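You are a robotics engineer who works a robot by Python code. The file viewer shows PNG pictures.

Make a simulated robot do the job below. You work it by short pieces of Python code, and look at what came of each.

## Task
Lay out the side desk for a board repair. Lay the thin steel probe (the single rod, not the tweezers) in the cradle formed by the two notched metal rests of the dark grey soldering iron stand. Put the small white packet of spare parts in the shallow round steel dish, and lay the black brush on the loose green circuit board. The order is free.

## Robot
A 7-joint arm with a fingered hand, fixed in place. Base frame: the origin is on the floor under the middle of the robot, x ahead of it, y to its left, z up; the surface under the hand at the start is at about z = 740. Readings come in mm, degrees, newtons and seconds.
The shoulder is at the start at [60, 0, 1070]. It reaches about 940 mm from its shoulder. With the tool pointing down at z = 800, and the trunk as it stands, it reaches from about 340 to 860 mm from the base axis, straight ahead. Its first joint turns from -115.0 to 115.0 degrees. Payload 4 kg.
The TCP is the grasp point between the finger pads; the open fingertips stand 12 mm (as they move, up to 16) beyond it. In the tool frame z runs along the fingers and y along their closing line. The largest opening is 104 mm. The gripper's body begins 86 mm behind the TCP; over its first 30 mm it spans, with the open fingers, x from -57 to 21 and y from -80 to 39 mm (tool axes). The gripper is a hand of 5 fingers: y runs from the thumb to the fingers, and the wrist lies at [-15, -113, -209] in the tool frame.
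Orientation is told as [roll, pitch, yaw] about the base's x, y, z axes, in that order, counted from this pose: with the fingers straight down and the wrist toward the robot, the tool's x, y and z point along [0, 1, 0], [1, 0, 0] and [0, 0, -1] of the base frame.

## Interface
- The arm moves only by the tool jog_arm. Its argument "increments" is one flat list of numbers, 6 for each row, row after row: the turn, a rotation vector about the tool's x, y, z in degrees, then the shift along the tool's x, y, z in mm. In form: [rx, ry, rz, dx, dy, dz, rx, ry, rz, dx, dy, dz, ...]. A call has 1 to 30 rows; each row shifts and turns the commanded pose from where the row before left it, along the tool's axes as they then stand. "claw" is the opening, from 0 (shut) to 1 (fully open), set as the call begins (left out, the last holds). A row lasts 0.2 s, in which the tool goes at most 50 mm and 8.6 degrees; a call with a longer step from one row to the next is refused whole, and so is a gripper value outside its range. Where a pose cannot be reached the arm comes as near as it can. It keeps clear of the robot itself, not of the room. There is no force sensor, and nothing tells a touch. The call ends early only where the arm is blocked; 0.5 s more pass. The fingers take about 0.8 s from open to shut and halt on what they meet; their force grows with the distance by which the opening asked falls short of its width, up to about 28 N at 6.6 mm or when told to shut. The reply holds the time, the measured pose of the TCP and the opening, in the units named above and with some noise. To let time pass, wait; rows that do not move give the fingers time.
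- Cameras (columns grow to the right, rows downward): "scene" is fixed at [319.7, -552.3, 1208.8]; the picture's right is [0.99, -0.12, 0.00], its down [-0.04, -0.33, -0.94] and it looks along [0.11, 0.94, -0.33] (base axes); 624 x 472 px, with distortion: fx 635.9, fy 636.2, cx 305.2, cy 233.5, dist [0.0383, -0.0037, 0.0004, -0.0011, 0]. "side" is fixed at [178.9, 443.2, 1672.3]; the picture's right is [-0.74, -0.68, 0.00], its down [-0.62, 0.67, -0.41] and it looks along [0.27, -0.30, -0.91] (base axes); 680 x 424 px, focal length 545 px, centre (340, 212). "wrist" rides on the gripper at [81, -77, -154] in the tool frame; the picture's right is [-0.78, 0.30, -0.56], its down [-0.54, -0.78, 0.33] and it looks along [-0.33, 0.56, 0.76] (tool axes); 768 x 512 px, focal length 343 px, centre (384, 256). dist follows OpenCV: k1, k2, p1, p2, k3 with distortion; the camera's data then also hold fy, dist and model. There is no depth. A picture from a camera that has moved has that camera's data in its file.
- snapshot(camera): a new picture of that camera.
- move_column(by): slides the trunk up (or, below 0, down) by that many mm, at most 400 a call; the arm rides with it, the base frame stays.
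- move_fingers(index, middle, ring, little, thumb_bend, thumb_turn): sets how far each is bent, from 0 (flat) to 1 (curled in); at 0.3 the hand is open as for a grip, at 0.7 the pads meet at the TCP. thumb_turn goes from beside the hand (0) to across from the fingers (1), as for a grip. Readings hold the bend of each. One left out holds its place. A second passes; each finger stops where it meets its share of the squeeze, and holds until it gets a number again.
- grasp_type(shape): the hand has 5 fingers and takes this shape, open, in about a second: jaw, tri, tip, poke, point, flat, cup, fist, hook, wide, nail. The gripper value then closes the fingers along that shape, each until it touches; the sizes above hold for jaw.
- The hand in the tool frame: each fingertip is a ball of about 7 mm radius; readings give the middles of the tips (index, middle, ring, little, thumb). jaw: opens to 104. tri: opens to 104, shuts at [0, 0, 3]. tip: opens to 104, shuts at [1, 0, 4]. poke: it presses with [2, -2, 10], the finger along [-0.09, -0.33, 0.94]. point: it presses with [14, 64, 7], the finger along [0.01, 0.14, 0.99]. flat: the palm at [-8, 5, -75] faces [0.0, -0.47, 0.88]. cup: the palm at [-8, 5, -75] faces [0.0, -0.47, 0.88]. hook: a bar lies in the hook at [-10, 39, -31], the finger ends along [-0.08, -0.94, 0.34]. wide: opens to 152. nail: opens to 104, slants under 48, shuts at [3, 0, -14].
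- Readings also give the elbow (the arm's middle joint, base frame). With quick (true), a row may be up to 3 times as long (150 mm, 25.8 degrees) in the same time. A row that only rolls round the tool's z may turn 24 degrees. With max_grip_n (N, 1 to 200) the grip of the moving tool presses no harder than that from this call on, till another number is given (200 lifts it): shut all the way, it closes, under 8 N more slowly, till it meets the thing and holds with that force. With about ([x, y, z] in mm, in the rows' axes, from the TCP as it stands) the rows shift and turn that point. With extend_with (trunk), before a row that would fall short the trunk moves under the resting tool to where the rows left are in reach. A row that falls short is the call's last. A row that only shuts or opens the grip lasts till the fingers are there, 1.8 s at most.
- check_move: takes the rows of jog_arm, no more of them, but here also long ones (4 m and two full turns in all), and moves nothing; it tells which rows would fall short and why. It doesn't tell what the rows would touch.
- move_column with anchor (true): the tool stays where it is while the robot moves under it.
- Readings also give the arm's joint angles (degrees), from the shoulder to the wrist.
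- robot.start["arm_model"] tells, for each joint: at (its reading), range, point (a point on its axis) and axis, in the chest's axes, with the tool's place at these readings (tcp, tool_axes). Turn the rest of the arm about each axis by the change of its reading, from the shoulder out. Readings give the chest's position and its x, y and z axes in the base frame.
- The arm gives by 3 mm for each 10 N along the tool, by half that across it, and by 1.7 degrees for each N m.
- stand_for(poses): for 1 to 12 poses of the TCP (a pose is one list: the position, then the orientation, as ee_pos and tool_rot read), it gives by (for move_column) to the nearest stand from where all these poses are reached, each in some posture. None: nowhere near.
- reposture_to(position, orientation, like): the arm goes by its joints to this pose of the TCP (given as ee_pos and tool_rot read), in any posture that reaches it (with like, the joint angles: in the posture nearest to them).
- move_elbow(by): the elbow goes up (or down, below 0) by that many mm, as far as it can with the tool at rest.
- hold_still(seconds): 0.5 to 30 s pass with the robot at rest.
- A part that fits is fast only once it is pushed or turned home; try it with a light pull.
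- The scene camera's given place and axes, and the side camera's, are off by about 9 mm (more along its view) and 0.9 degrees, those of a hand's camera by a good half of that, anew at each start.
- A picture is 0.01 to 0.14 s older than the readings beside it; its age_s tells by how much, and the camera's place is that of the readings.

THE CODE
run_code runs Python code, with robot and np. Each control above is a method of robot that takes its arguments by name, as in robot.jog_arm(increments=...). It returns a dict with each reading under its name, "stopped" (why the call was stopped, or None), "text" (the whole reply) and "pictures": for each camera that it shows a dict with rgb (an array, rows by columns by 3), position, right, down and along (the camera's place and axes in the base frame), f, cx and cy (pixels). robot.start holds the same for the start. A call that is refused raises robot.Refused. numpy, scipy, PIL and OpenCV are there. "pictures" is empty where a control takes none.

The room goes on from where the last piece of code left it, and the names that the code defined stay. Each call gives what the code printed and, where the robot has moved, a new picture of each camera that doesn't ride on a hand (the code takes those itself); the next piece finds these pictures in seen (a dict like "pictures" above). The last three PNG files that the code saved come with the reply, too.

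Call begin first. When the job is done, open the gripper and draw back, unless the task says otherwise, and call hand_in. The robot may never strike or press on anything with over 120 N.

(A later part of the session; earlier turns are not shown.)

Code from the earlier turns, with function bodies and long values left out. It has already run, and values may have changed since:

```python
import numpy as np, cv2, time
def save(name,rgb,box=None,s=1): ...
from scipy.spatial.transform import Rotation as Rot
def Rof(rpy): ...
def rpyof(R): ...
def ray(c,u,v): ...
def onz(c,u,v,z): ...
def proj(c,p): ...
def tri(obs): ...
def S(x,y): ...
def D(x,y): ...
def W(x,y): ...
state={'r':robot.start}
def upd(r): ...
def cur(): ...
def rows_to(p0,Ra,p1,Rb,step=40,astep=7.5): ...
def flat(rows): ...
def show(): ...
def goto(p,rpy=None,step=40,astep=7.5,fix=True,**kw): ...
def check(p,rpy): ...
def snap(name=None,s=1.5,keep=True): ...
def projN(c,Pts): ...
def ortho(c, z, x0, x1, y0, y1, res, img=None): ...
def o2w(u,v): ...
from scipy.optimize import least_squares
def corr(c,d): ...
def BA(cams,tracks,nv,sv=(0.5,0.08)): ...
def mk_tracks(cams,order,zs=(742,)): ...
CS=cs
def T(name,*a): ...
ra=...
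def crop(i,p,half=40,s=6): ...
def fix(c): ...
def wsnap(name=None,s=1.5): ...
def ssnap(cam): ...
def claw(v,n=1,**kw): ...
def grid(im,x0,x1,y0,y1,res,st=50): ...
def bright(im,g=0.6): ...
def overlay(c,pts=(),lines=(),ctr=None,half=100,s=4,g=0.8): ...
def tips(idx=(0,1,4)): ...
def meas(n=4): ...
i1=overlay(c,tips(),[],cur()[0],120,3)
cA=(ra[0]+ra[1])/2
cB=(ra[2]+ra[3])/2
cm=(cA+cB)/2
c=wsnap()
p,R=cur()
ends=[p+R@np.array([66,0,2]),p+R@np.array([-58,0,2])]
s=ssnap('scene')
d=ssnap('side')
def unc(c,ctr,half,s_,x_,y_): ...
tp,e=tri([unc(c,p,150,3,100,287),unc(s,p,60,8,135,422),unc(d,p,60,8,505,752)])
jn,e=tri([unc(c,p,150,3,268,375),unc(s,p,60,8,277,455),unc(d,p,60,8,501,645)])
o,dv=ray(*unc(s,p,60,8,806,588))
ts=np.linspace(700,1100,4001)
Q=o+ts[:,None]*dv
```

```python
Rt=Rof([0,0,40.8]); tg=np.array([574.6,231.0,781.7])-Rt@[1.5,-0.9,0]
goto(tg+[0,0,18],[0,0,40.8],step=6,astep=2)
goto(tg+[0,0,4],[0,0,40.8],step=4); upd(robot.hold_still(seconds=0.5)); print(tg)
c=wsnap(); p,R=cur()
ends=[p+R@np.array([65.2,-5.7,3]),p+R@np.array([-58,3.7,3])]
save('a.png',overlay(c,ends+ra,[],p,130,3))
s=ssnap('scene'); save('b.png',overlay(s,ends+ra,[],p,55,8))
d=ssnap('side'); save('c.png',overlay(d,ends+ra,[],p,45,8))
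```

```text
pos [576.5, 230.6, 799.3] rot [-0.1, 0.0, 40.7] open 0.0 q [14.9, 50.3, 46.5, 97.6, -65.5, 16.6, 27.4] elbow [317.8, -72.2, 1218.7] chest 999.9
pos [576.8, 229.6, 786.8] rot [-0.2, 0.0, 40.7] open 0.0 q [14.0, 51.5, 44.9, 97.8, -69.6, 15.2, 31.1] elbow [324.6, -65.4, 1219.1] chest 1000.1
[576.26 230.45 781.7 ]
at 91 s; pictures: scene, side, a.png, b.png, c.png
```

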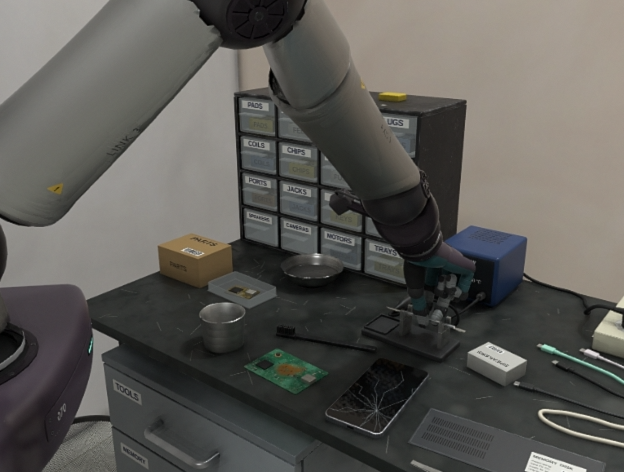

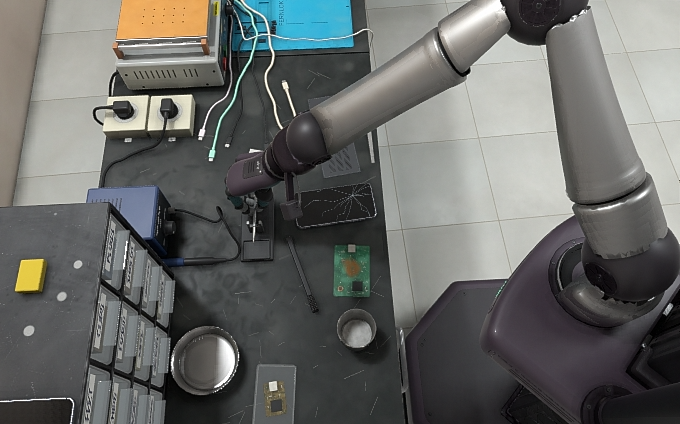

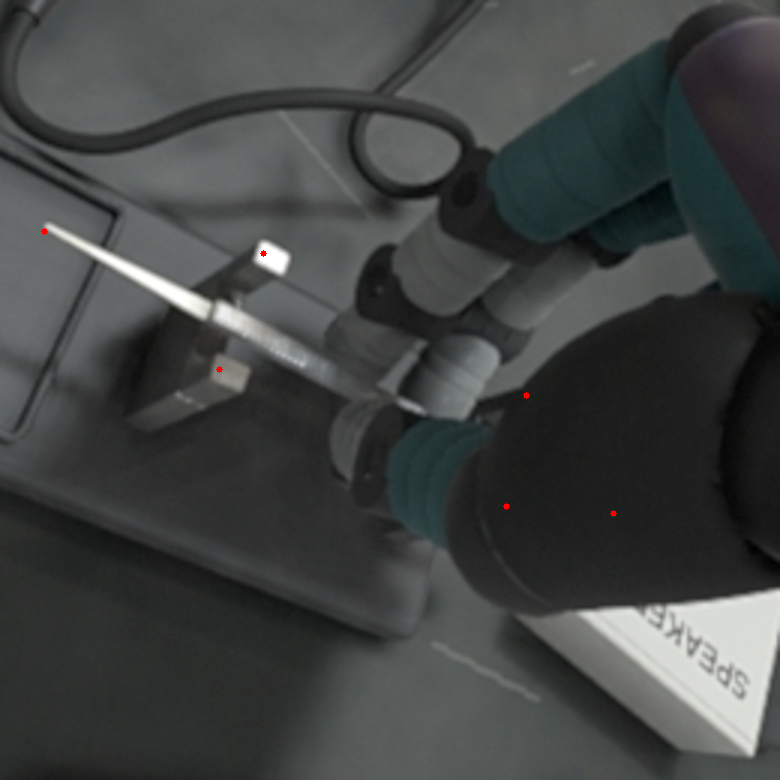

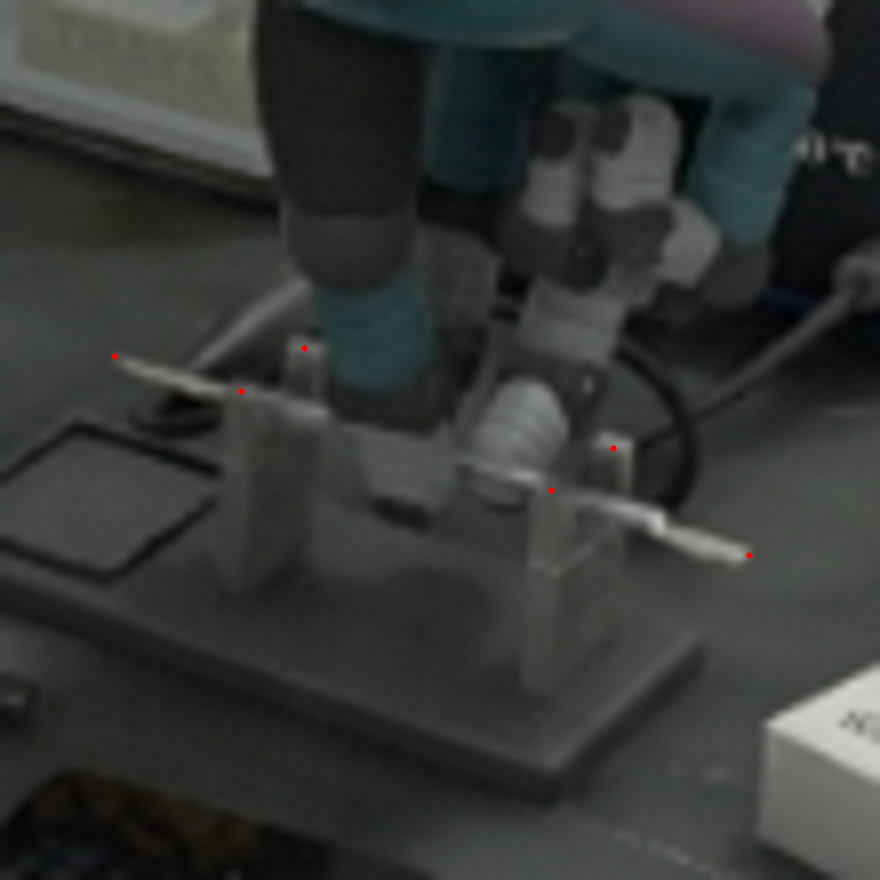

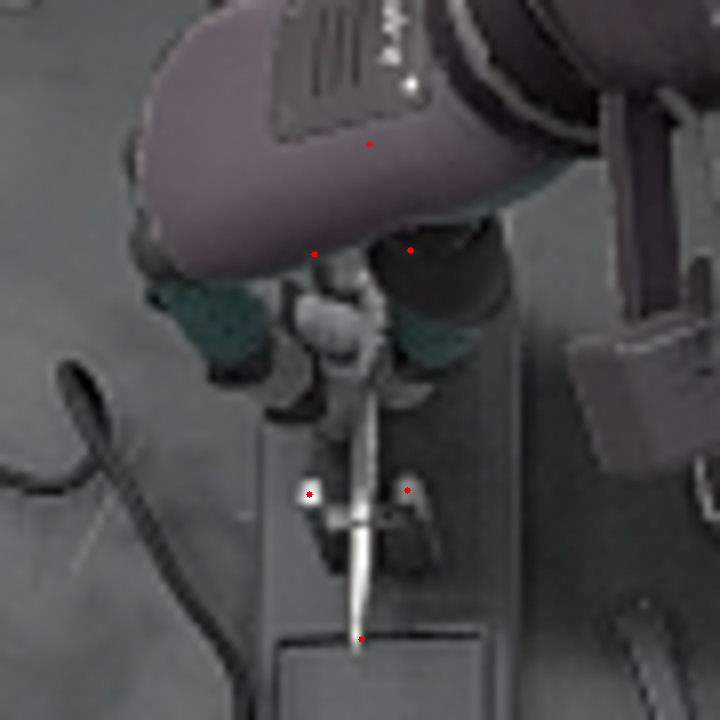

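```python
p,R=cur(); goto([p[0],p[1],782.0],None,step=2); upd(robot.hold_still(seconds=0.5)); show()
c=wsnap(); p,R=cur(); i1=overlay(c,[],[],p,130,3)
s=ssnap('scene'); j1=overlay(s,[],[],p,55,6)
claw(0.05,n=2); claw(0.10,n=2); claw(0.2,n=2)
c=wsnap(); i2=overlay(c,[],[],p,130,3)
s=ssnap('scene'); j2=overlay(s,[],[],p,55,6)
save('a.png',np.hstack([i1,i2])); save('b.png',np.hstack([j1,j2]))
```

```text
pos [575.8, 229.9, 780.9] rot [-0.2, 0.0, 40.7] open 0.0 q [13.1, 51.6, 43.5, 97.8, -70.3, 14.1, 32.2] elbow [326.2, -63.0, 1215.4] chest 1000.1
pos [575.8, 230.0, 780.9] rot [-0.2, 0.0, 40.7] open 0.0 q [13.1, 51.6, 43.5, 97.8, -70.3, 14.1, 32.2] elbow [326.2, -63.0, 1215.4] chest 1000.1
claw 0.05 open 4.5 tips [[9.1, 10.7, 3.7], [-8.4, 8.4, 4.2], [-24.4, -7.2, -56.9], [-37.1, -7.7, -63.4], [0.3, -11.5, 3.4]] bend [0.67, 0.68, 0.96, 0.98, 0.68, 1.0]
claw 0.1 open 8.2 tips [[9.0, 11.9, 3.9], [-9.1, 11.5, 3.4], [-25.2, -7.1, -55.1], [-35.7, -8.6, -62.3], [-0.1, -13.6, 3.1]] bend [0.65, 0.66, 0.95, 0.96, 0.67, 1.0]
claw 0.2 open 17.8 tips [[8.4, 16.8, 4.3], [-9.0, 16.5, 3.9], [-25.2, -7.1, -55.1], [-35.7, -8.6, -62.3], [-1.0, -17.3, 3.8]] bend [0.62, 0.62, 0.95, 0.96, 0.63, 1.0]
at 96 s; pictures: scene, side, a.png, b.png
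```

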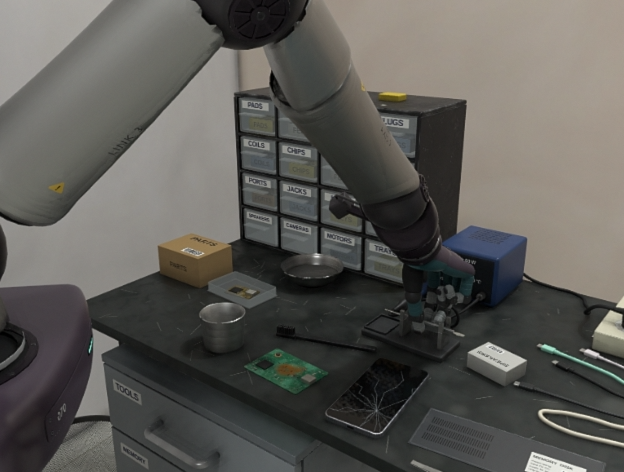

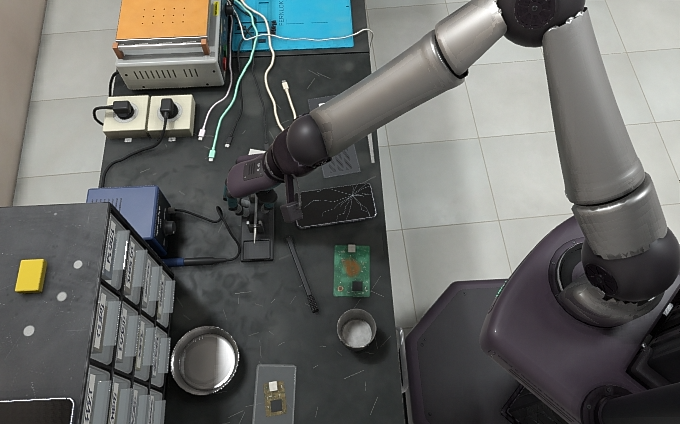

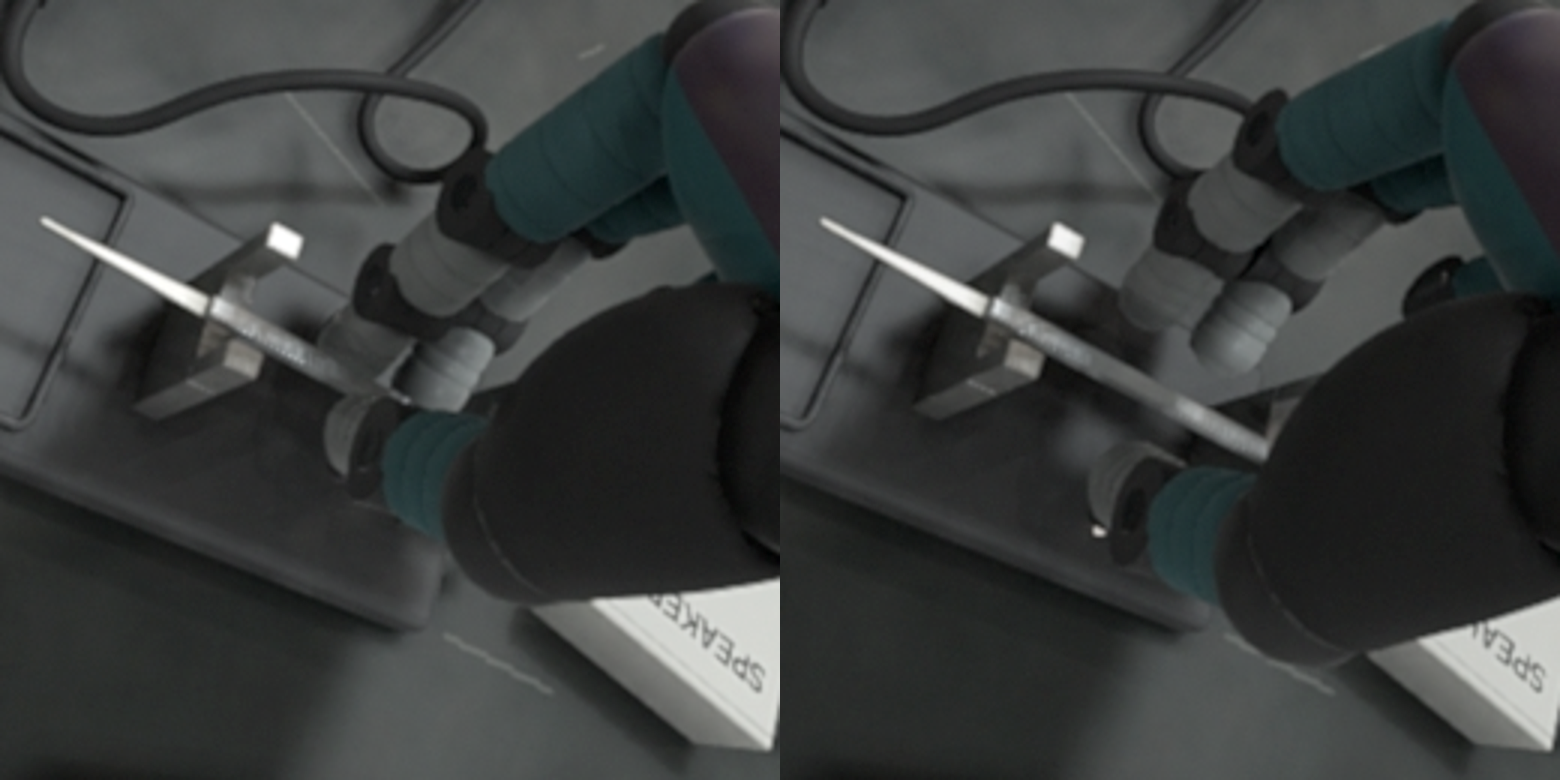

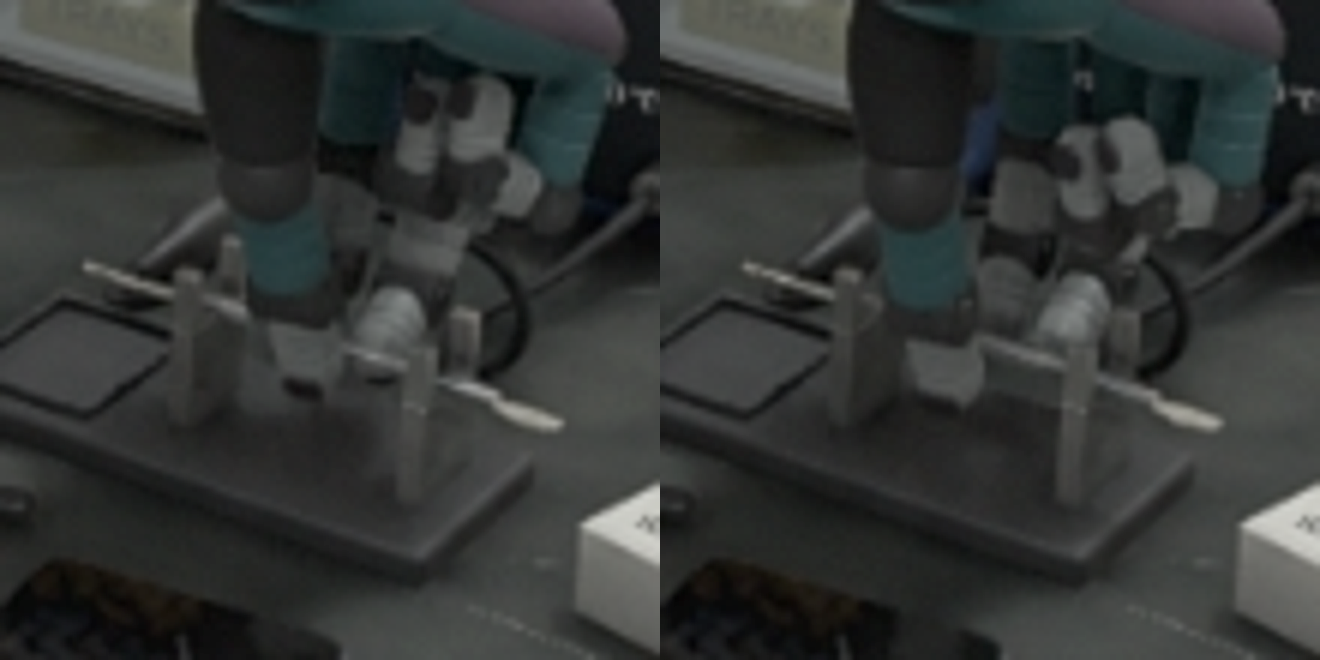

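```python
p,R=cur(); goto(p+[0,0,25],None,step=6); goto(p+[0,0,90],None,step=20)
goto([620,140,870],[0,0,30]); upd(robot.hold_still(seconds=0.5))
c=wsnap('a.png'); m1=c
bx=(530,720,90,290)
save('b.png',grid(ortho(c,763,*bx,0.22),*bx,0.22,st=20))
```

```text
pos [576.4, 229.9, 805.9] rot [-0.2, -0.1, 40.7] open 17.8 q [16.1, 50.4, 48.4, 97.8, -66.4, 17.9, 27.8] elbow [317.4, -73.9, 1224.9] chest 1000.1
pos [576.1, 229.6, 870.5] rot [-0.2, -0.1, 40.7] open 17.8 q [22.1, 46.9, 58.7, 96.2, -57.3, 26.9, 18.9] elbow [298.5, -97.4, 1239.1] chest 1000.1
pos [619.2, 137.7, 871.0] rot [0.6, 0.0, 30.1] open 17.8 q [30.6, 48.2, 57.7, 93.5, -55.4, 27.7, 17.4] elbow [285.2, -133.6, 1232.2] chest 1000.4
at 100 s; pictures: scene, side, a.png, b.png
```

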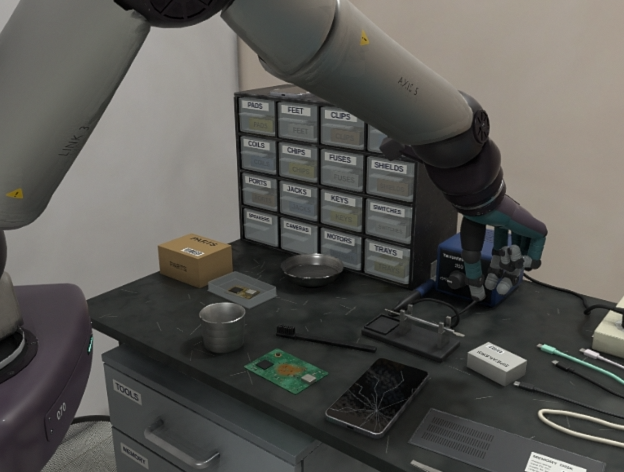

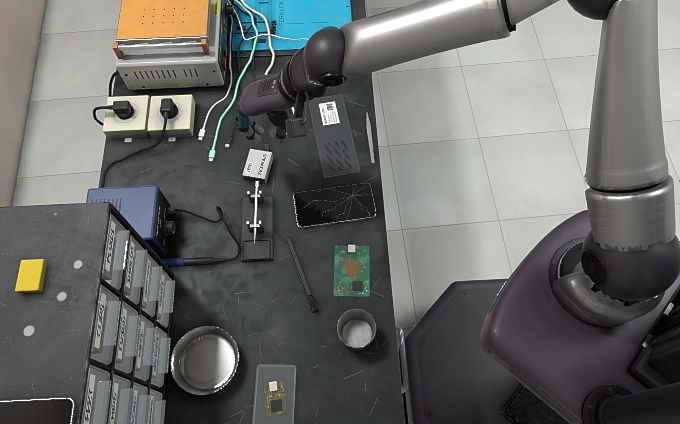

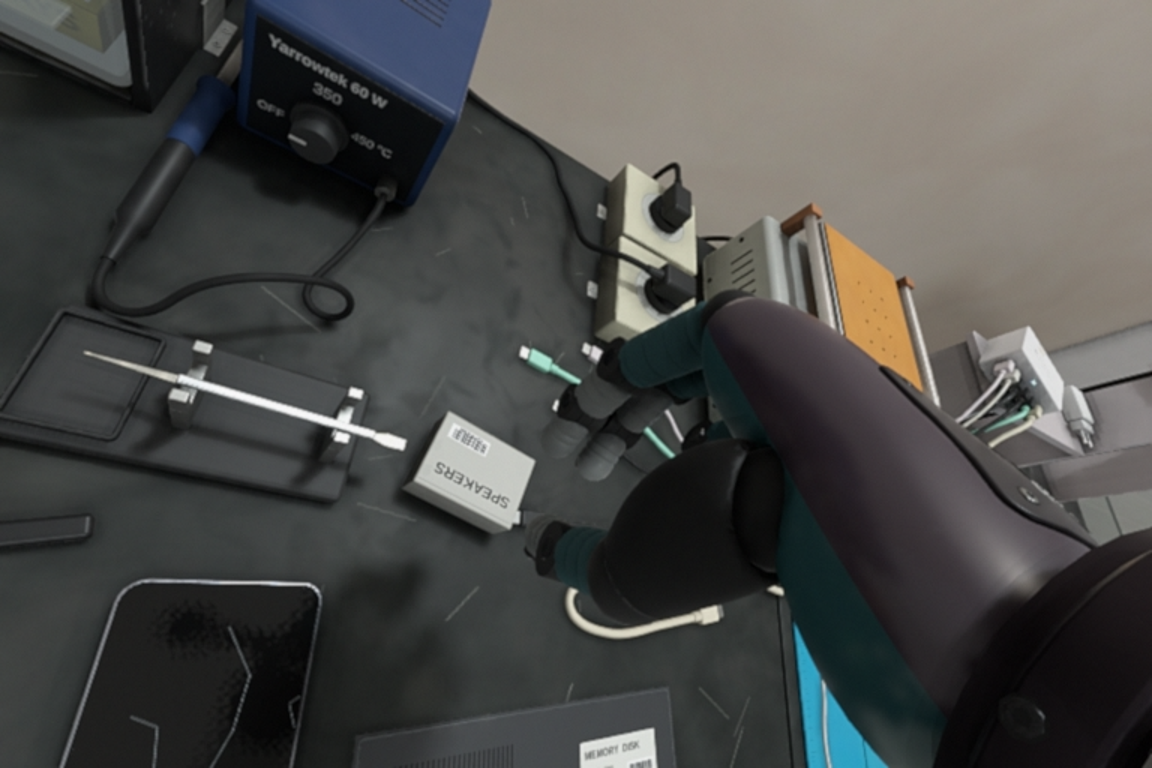

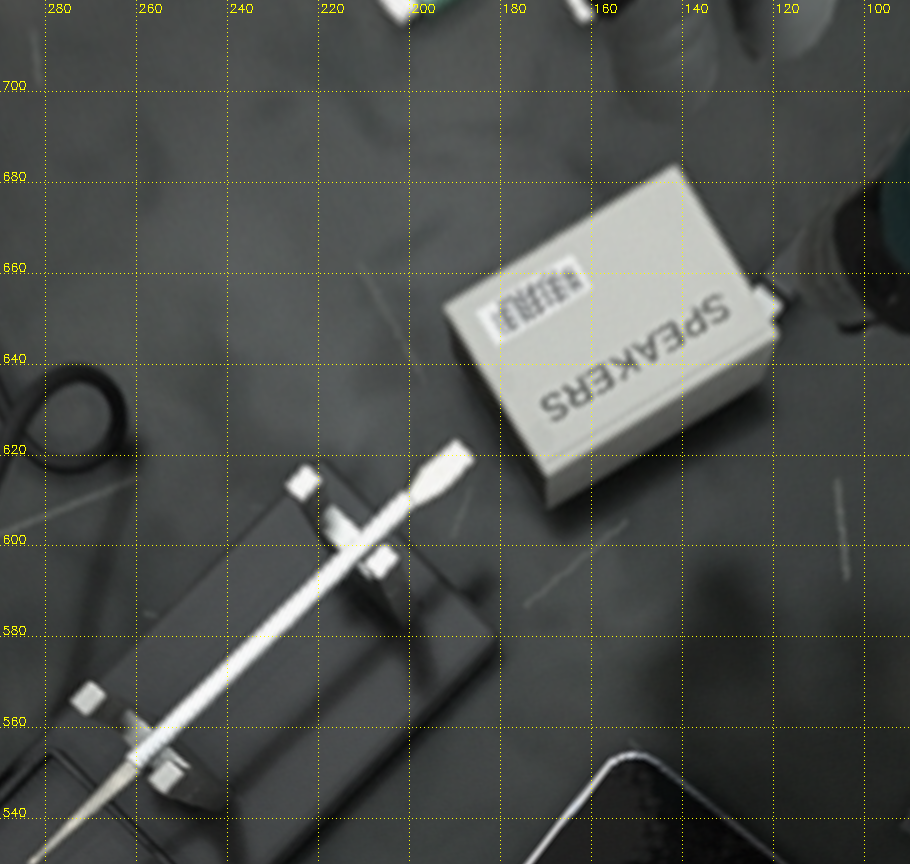

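```python
goto([470,280,890],[0,0,45])
goto([400,400,880],[0,0,55]); upd(robot.hold_still(seconds=0.5)); n1=wsnap('a.png')
goto([440,380,880],[0,0,100]); upd(robot.hold_still(seconds=0.5)); n2=wsnap('b.png')
goto([380,440,900],[0,0,20]); upd(robot.hold_still(seconds=0.5)); n3=wsnap('c.png')
```

```text
pos [470.5, 279.8, 889.9] rot [0.0, -0.2, 44.8] open 17.8 q [18.2, 33.7, 60.2, 110.3, -57.6, 21.8, 31.8] elbow [245.7, -62.9, 1291.6] chest 1000.0
pos [398.8, 400.6, 879.8] rot [0.0, 0.3, 55.2] open 17.8 q [-4.1, 36.8, 55.5, 105.6, -64.8, 24.8, 42.6] elbow [272.3, 14.6, 1277.6] chest 999.8
pos [440.5, 378.8, 878.2] rot [0.1, 0.0, 100.0] open 17.8 q [11.6, 69.2, 83.2, 88.5, -49.7, 51.5, -33.1] elbow [380.1, -67.9, 1123.8] chest 999.8
pos [378.2, 441.0, 899.4] rot [0.0, -0.4, 19.9] open 17.8 q [-30.2, 32.5, 40.6, 98.8, -70.2, 46.9, 88.8] elbow [223.5, 96.9, 1294.0] chest 1000.5
at 109 s; pictures: scene, side, a.png, b.png, c.png
```

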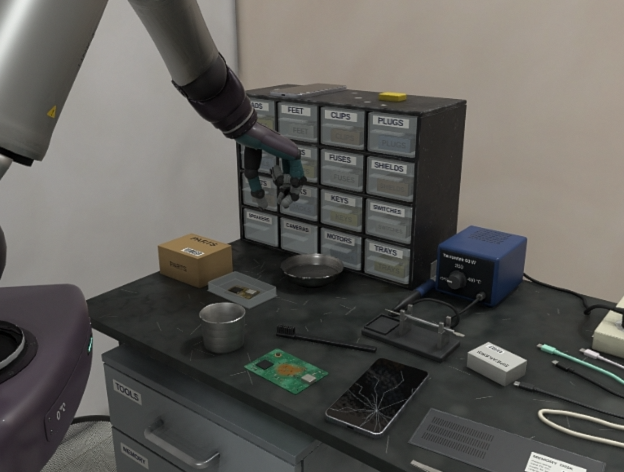

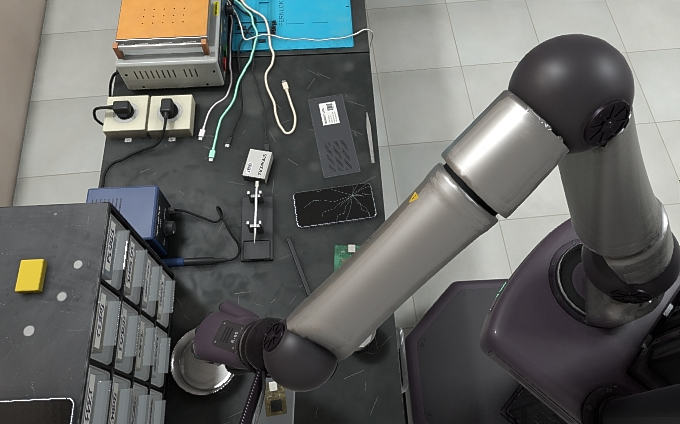

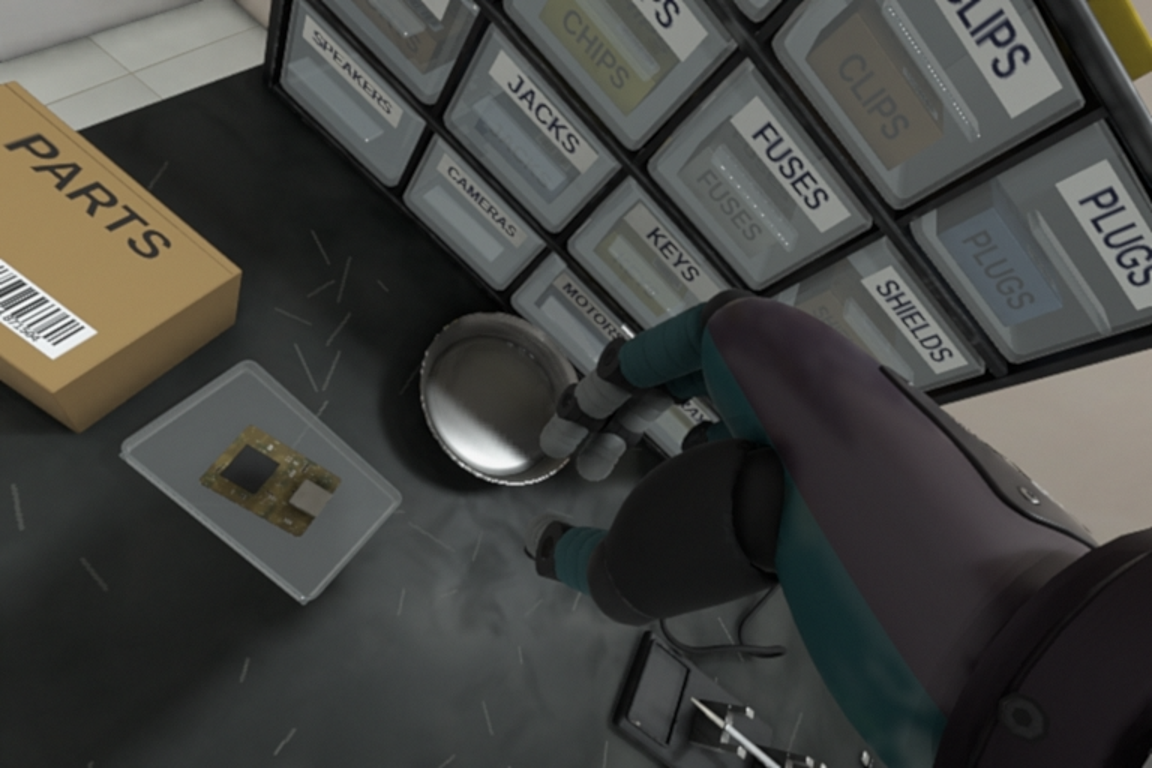

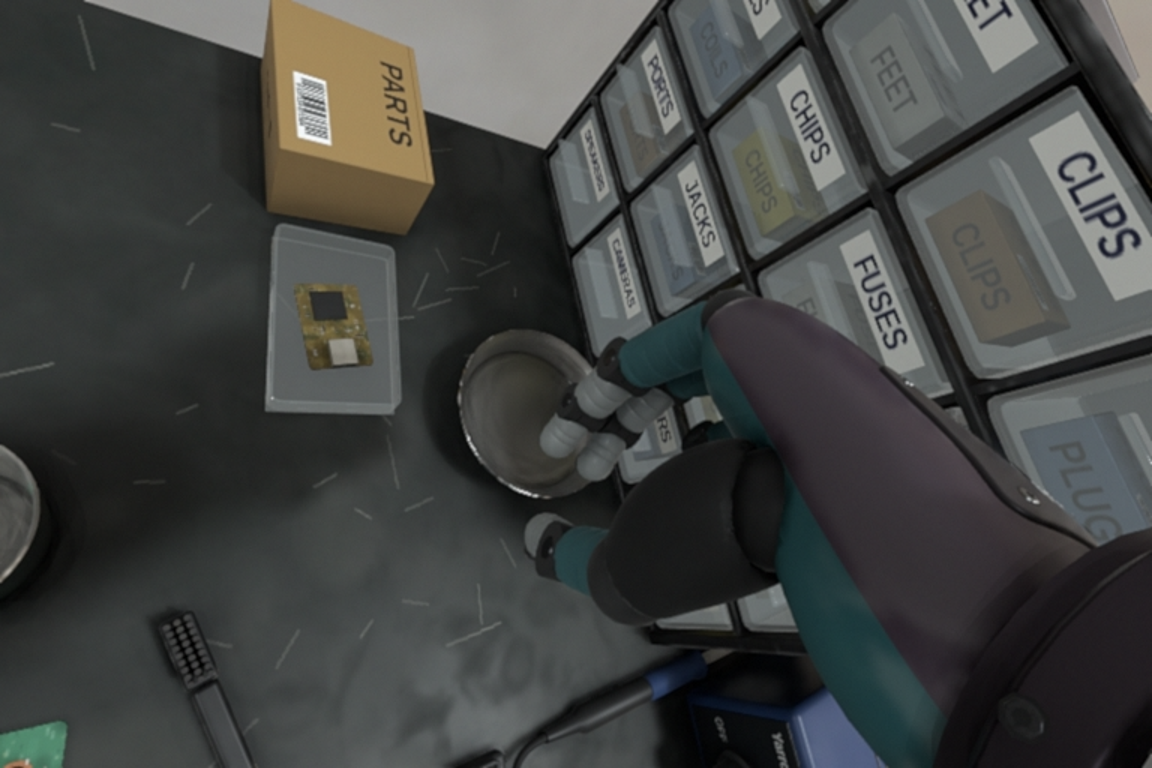

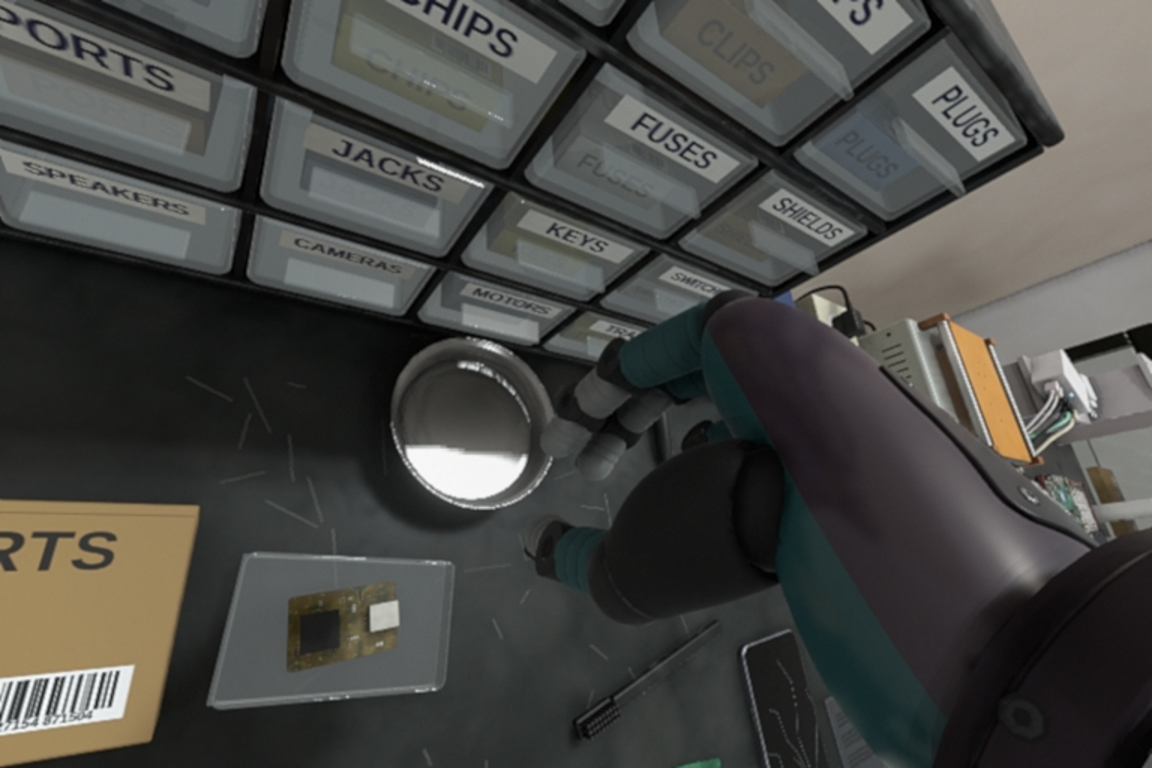

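```python
CS=list(CS[:12])+[n1,n2,n3]  # 12,13,14
def rimfit(obs,x0):
    def f(q):
        r=[]
        for i,u,v in obs:
            P_=onz(CS[i],u/1.5-.17,v/1.5-.17,q[2]); r.append(np.hypot(P_[0]-q[0],P_[1]-q[1])-q[3])
        return r
    s_=least_squares(f,x0); print(s_.x,np.round(s_.fun,1)); return s_.x
obs=[(12,420,385),(12,490,312),(12,515,485),(12,450,457),(12,440,332),(12,550,340),(13,459,395),(13,520,330),(13,535,497),(13,480,466),(13,480,345),(14,391,415),(14,465,337),(14,480,509),(14,420,484),(14,530,370),(14,530,487),
(3,89,150),(3,175,87),(3,321,190),(3,235,252),(3,140,223),(3,280,122),(4,327,255),(4,385,198),(4,488,285),(4,430,342)]
dish=rimfit(obs,[450,477,760,58])
cr=[T('x JACKS/FUSES/CHIPS/KEYS',(12,637,163),(13,750,272),(14,508,177)),
T('x CAM/MOT/JACKS/KEYS',(12,556,241),(14,446,266),(4,433,127)),
T('x FUSES/CLIPS/PLUGS',(12,893,222),(13,976,392),(14,783,158),(4,692,56)),
T('x SPK/CAM/PORTS/JACKS',(12,433,116),(13,624,201),(14,250,203)),
T('top corner',(14,1058,140),(4,955,88))]
for q in cr: print((q[0]+q[1])/2**.5)
print('dish',(dish[0]+dish[1])/2**.5)
hh=[T('handle FUSES right end',(12,790,249),(14,697,218)),T('handle CLIPS',(12,977,137),(14,849,98)),T('handle PLUGS',(12,1108,334),(14,962,192))]
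for q in hh: print((q[0]+q[1])/2**.5)
goto([430,250,950],[0,0,10])
goto([420,-150,1050],[0,0,-10])
ims=[]
for sh,v in [('tri',0.42),('tri',0.55),('jaw',0.5)]:
    upd(robot.grasp_type(shape=sh)); claw(v); p,R=cur(); s=ssnap('scene')
    L=[(p+R@[0,y_,15],p+R@[0,y_,-130]) for y_ in (-60,-40,0,40,60)]+[(p+R@[0,-60,z_],p+R@[0,60,z_]) for z_ in (0,-40,-80)]
    ims.append(overlay(s,[],L,p+R@[0,0,-55],125,2))
save('a.png',np.hstack(ims))
```

```text
[446.08 471.27 769.82  55.26] [-1.4 -1.4  1.4  0.5 -1.9 -1.3 -0.6 -0.5 -0.3  1.4 -0.1 -0.   0.3  0.2  1.1 -1.2 -2.4  0.4  1.3 -0.4 -0.5  0.8  2.9  0.5  0.9  0.1  0.2]
x JACKS/FUSES/CHIPS/KEYS [470.8 553.4 889.8] 2.6
x CAM/MOT/JACKS/KEYS [467.6 551.6 816.9] 2.3
x FUSES/CLIPS/PLUGS [535.2 481.9 965.5] 2.9
x SPK/CAM/PORTS/JACKS [399.3 618.4 819.2] 1.3
top corner [ 607.3  410.2 1038.3] 0.9
724.218765291262
720.6832313853292
719.1983071448375
719.6225712135493
719.4811498573121
dish 648.6639275379556
handle FUSES right end [509.6 484.9 930.6] 1.2
handle CLIPS [ 510.9  485.1 1004.1] 1.8
handle PLUGS [ 586.4  415.6 1003.4] 0.8
703.2176938900215
704.2783540618013
708.5209947489205
pos [430.5, 252.6, 950.3] rot [0.1, -0.1, 10.4] open 17.8 q [-2.4, 8.9, 40.3, 115.4, -47.1, 33.0, 65.2] elbow [114.1, 4.1, 1346.6] chest 999.3
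pos [420.2, -150.6, 1049.6] rot [-0.1, 0.0, -10.3] open 17.8 q [13.3, -9.1, -15.3, 113.0, 13.4, 41.2, -26.2] elbow [6.8, 13.5, 1346.2] chest 999.9
claw 0.42 open 42.7 tips [[8.7, 25.8, 2.5], [-9.9, 29.5, 3.2], [-24.4, -7.1, -55.3], [-35.5, -8.6, -63.2], [0.0, -26.6, 3.4]] bend [0.55, 0.54, 0.96, 0.97, 0.54, 1.0]
claw 0.55 open 56.9 tips [[8.8, 35.5, 3.9], [-9.5, 35.3, 2.7], [-25.2, -7.1, -54.1], [-36.1, -7.3, -61.9], [-0.3, -35.5, 3.1]] bend [0.48, 0.49, 0.95, 0.96, 0.48, 1.0]
claw 0.5 open 52.4 tips [[6.0, 32.7, 4.1], [-11.2, 34.3, 3.8], [-27.0, 34.0, 0.3], [-43.5, 36.1, -12.2], [0.2, -33.8, 2.9]] bend [0.5, 0.5, 0.5, 0.5, 0.5, 1.0]
at 122 s; pictures: scene, side, a.png
```

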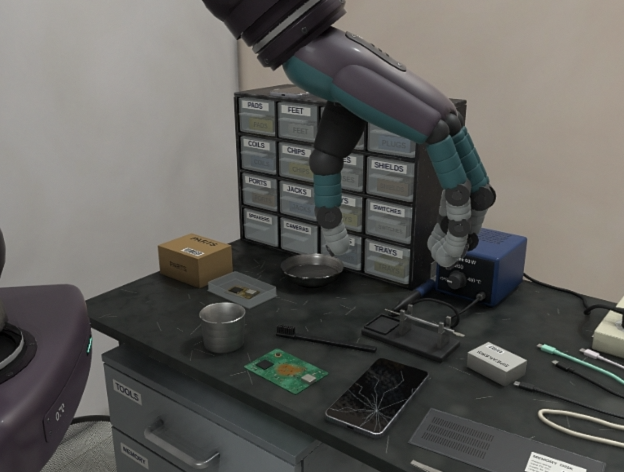

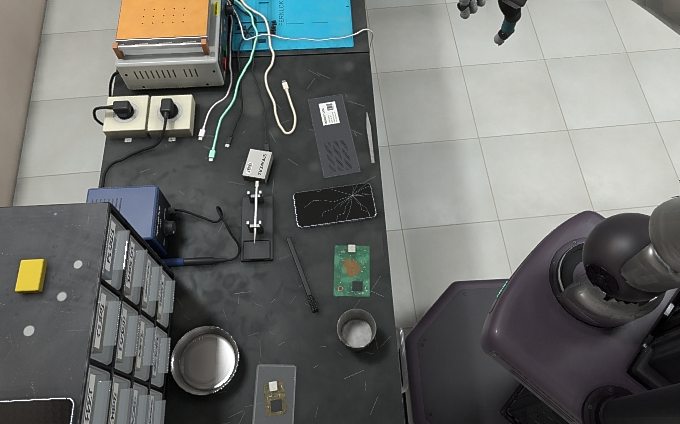

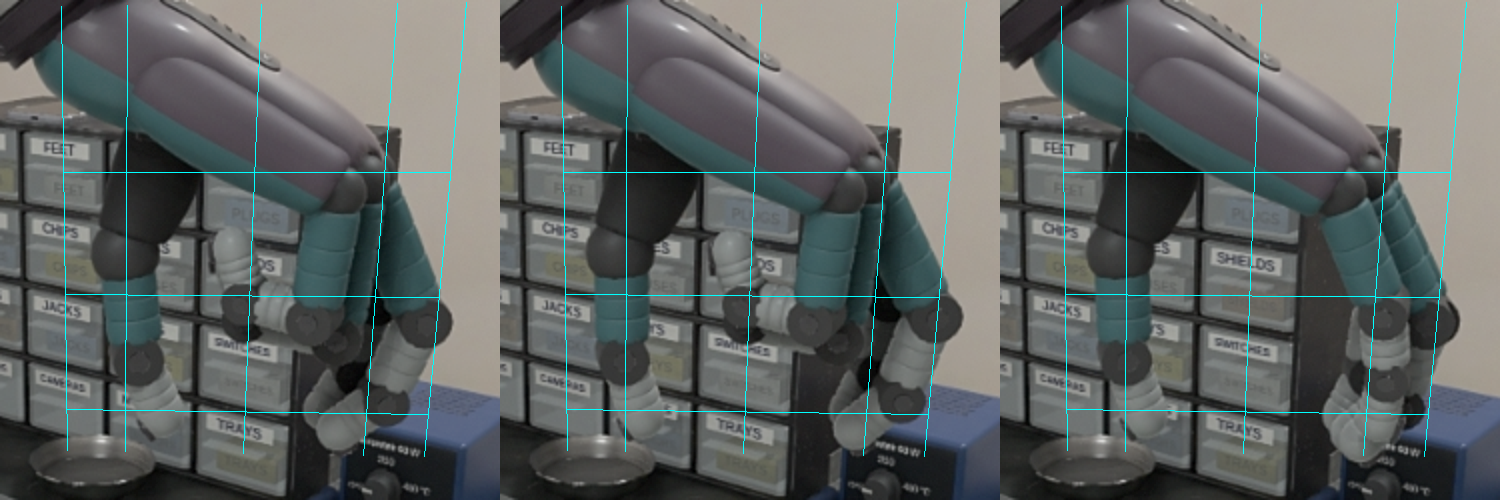

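```python
def circ(cx,cy,z,r,n=48): return [np.array([cx+r*np.cos(a),cy+r*np.sin(a),z]) for a in np.linspace(0,2*np.pi,n,endpoint=False)]
def ov2(c,pts,ctr,half,s,g=0.6):
    u0,v0=np.round(proj(c,ctr)); im=bright(crop(c,ctr,half,s),g).copy()
    for p in pts:
        cv2.circle(im,tuple(int(round(a)) for a in (proj(c,p)-[u0,v0]+half+0.5)*s-0.5),1,(255,0,0),-1)
    return im
pts=circ(*dish)+circ(dish[0],dish[1],743,45)
ctr=np.array([446,471,760.])
save('a.png',np.vstack([np.hstack([ov2(CS[i],pts,ctr,80,3) for i in (3,4,12)]),np.hstack([ov2(CS[13],pts,ctr,80,3),ov2(CS[14],pts,ctr,80,3),ov2(CS[11],pts,ctr,48,5)])]))
save('b.png',ov2(CS[10],pts,ctr,45,10))
```

```text
at 122 s; pictures: a.png, b.png
```

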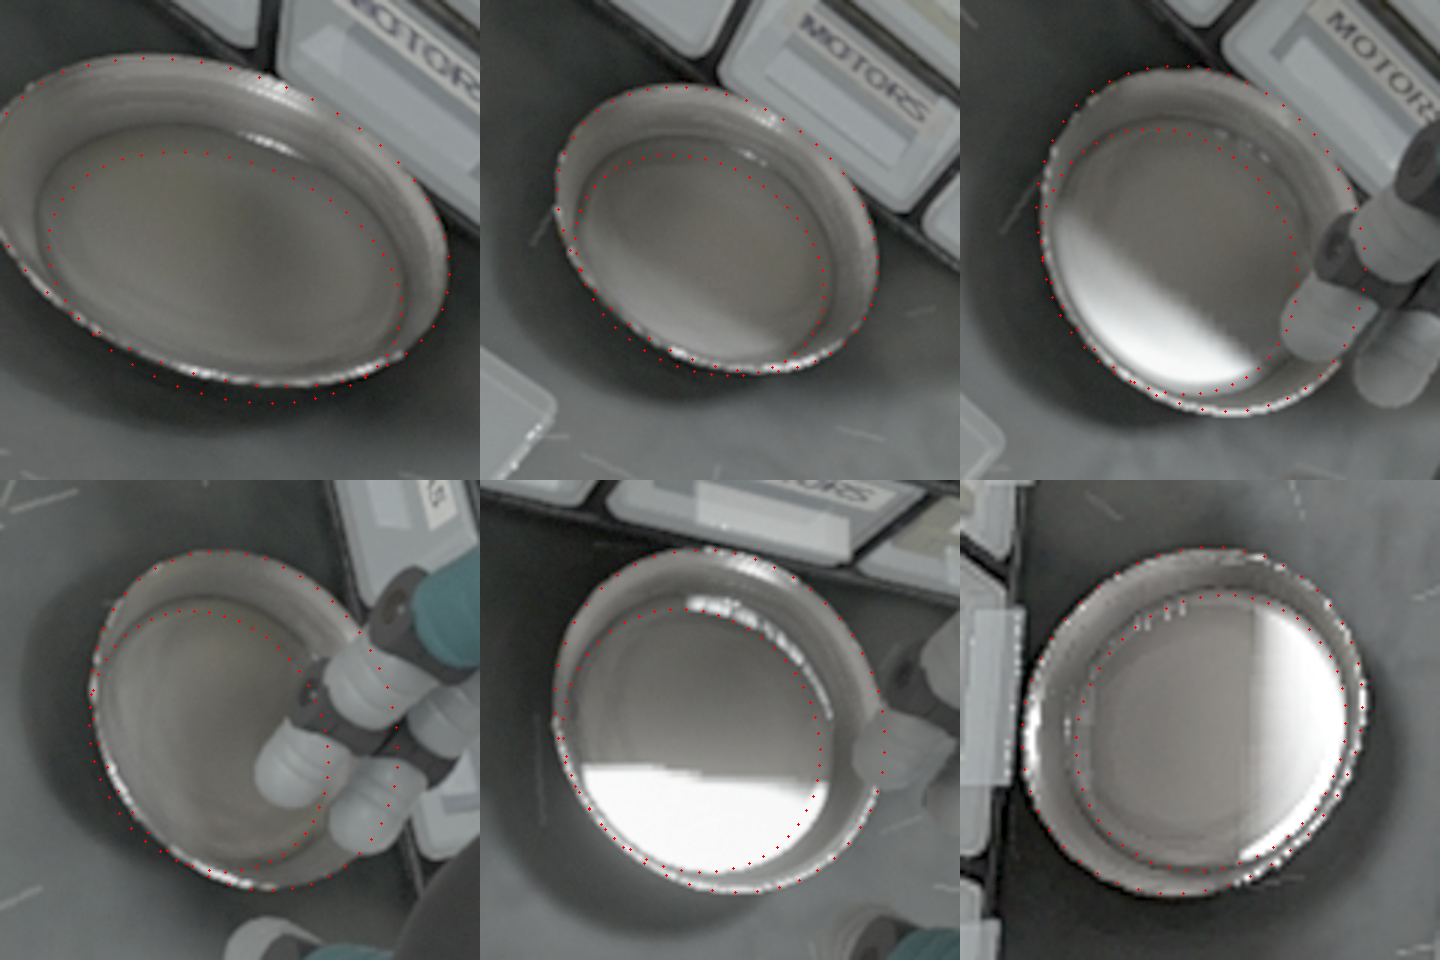

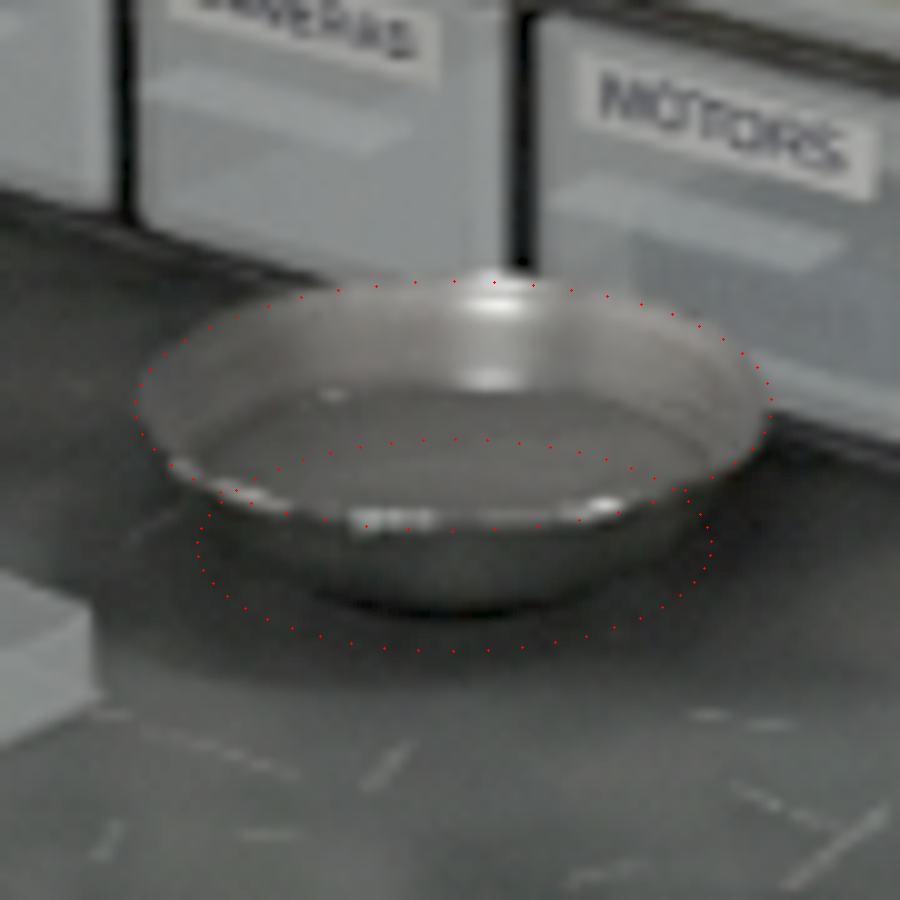

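```python
ob=[]
for i,ox,oy,half,s_,L in [(3,0,0,80,3,[(38,205),(150,123),(80,140),(260,143),(350,195),(405,290)]),(4,480,0,80,3,[(577,205),(665,137),(610,152),(760,160),(815,220),(835,280)]),
  (12,960,0,80,3,[(1160,118),(1090,143),(1240,143),(1300,215)]),(13,0,480,80,3,[(200,595),(135,620),(270,615)]),(14,480,480,80,3,[(680,600),(600,635),(570,700),(770,635),(832,730),(810,820)]),
  (10,0,0,45,10,[(455,386),(300,402),(600,405)]),(11,960,480,48,5,[(1067,735),(1220,590),(1190,872),(1348,715)])]:
    for a,b in L: ob.append(unc(CS[i],ctr,half,s_,a-ox,b-oy))
def f(q):
    return [np.hypot(*(onz(c_,u,v,q[2])[:2]-q[:2]))-q[3] for c_,u,v in ob]
s_=least_squares(f,[446,471,750,45]); print(s_.x,np.round(s_.fun,1)); floor=s_.x
pts=circ(*dish)+circ(*floor)
save('a.png',np.vstack([np.hstack([ov2(CS[i],pts,ctr,80,3) for i in (3,4,12)]),np.hstack([ov2(CS[13],pts,ctr,80,3),ov2(CS[14],pts,ctr,80,3),ov2(CS[10],pts,ctr,40,6)])]))
def lean(yaw,a,b=0): return Rof([0,0,yaw])@Rot.from_euler('y',a,degrees=True).as_matrix()@Rot.from_euler('x',b,degrees=True).as_matrix()
print(lean(0,15)); 
print(robot.stand_for(poses=[[649,155,760,*rpyof(lean(31.5,15))],[446,471,770,*rpyof(lean(-25,15))]])['text'])
```

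```text
[444.36 471.1  753.72  45.52] [-0.7  1.   1.3 -0.4 -0.2  0.9 -0.2  0.1  0.8  1.7  0.   1.2 -1.3 -1.5 -0.6  0.6 -0.2 -0.5  0.5 -0.4  0.3 -0.1 -2.8 -0.1 -0.8 -0.6  0.4 -0.   0.7
 -0.1  0.3  1. ]
[[ 0.    1.    0.  ]
 [ 0.97  0.    0.26]
 [ 0.26  0.   -0.97]]
by: 0.0
at 122 s; pictures: scene, side, a.png
```

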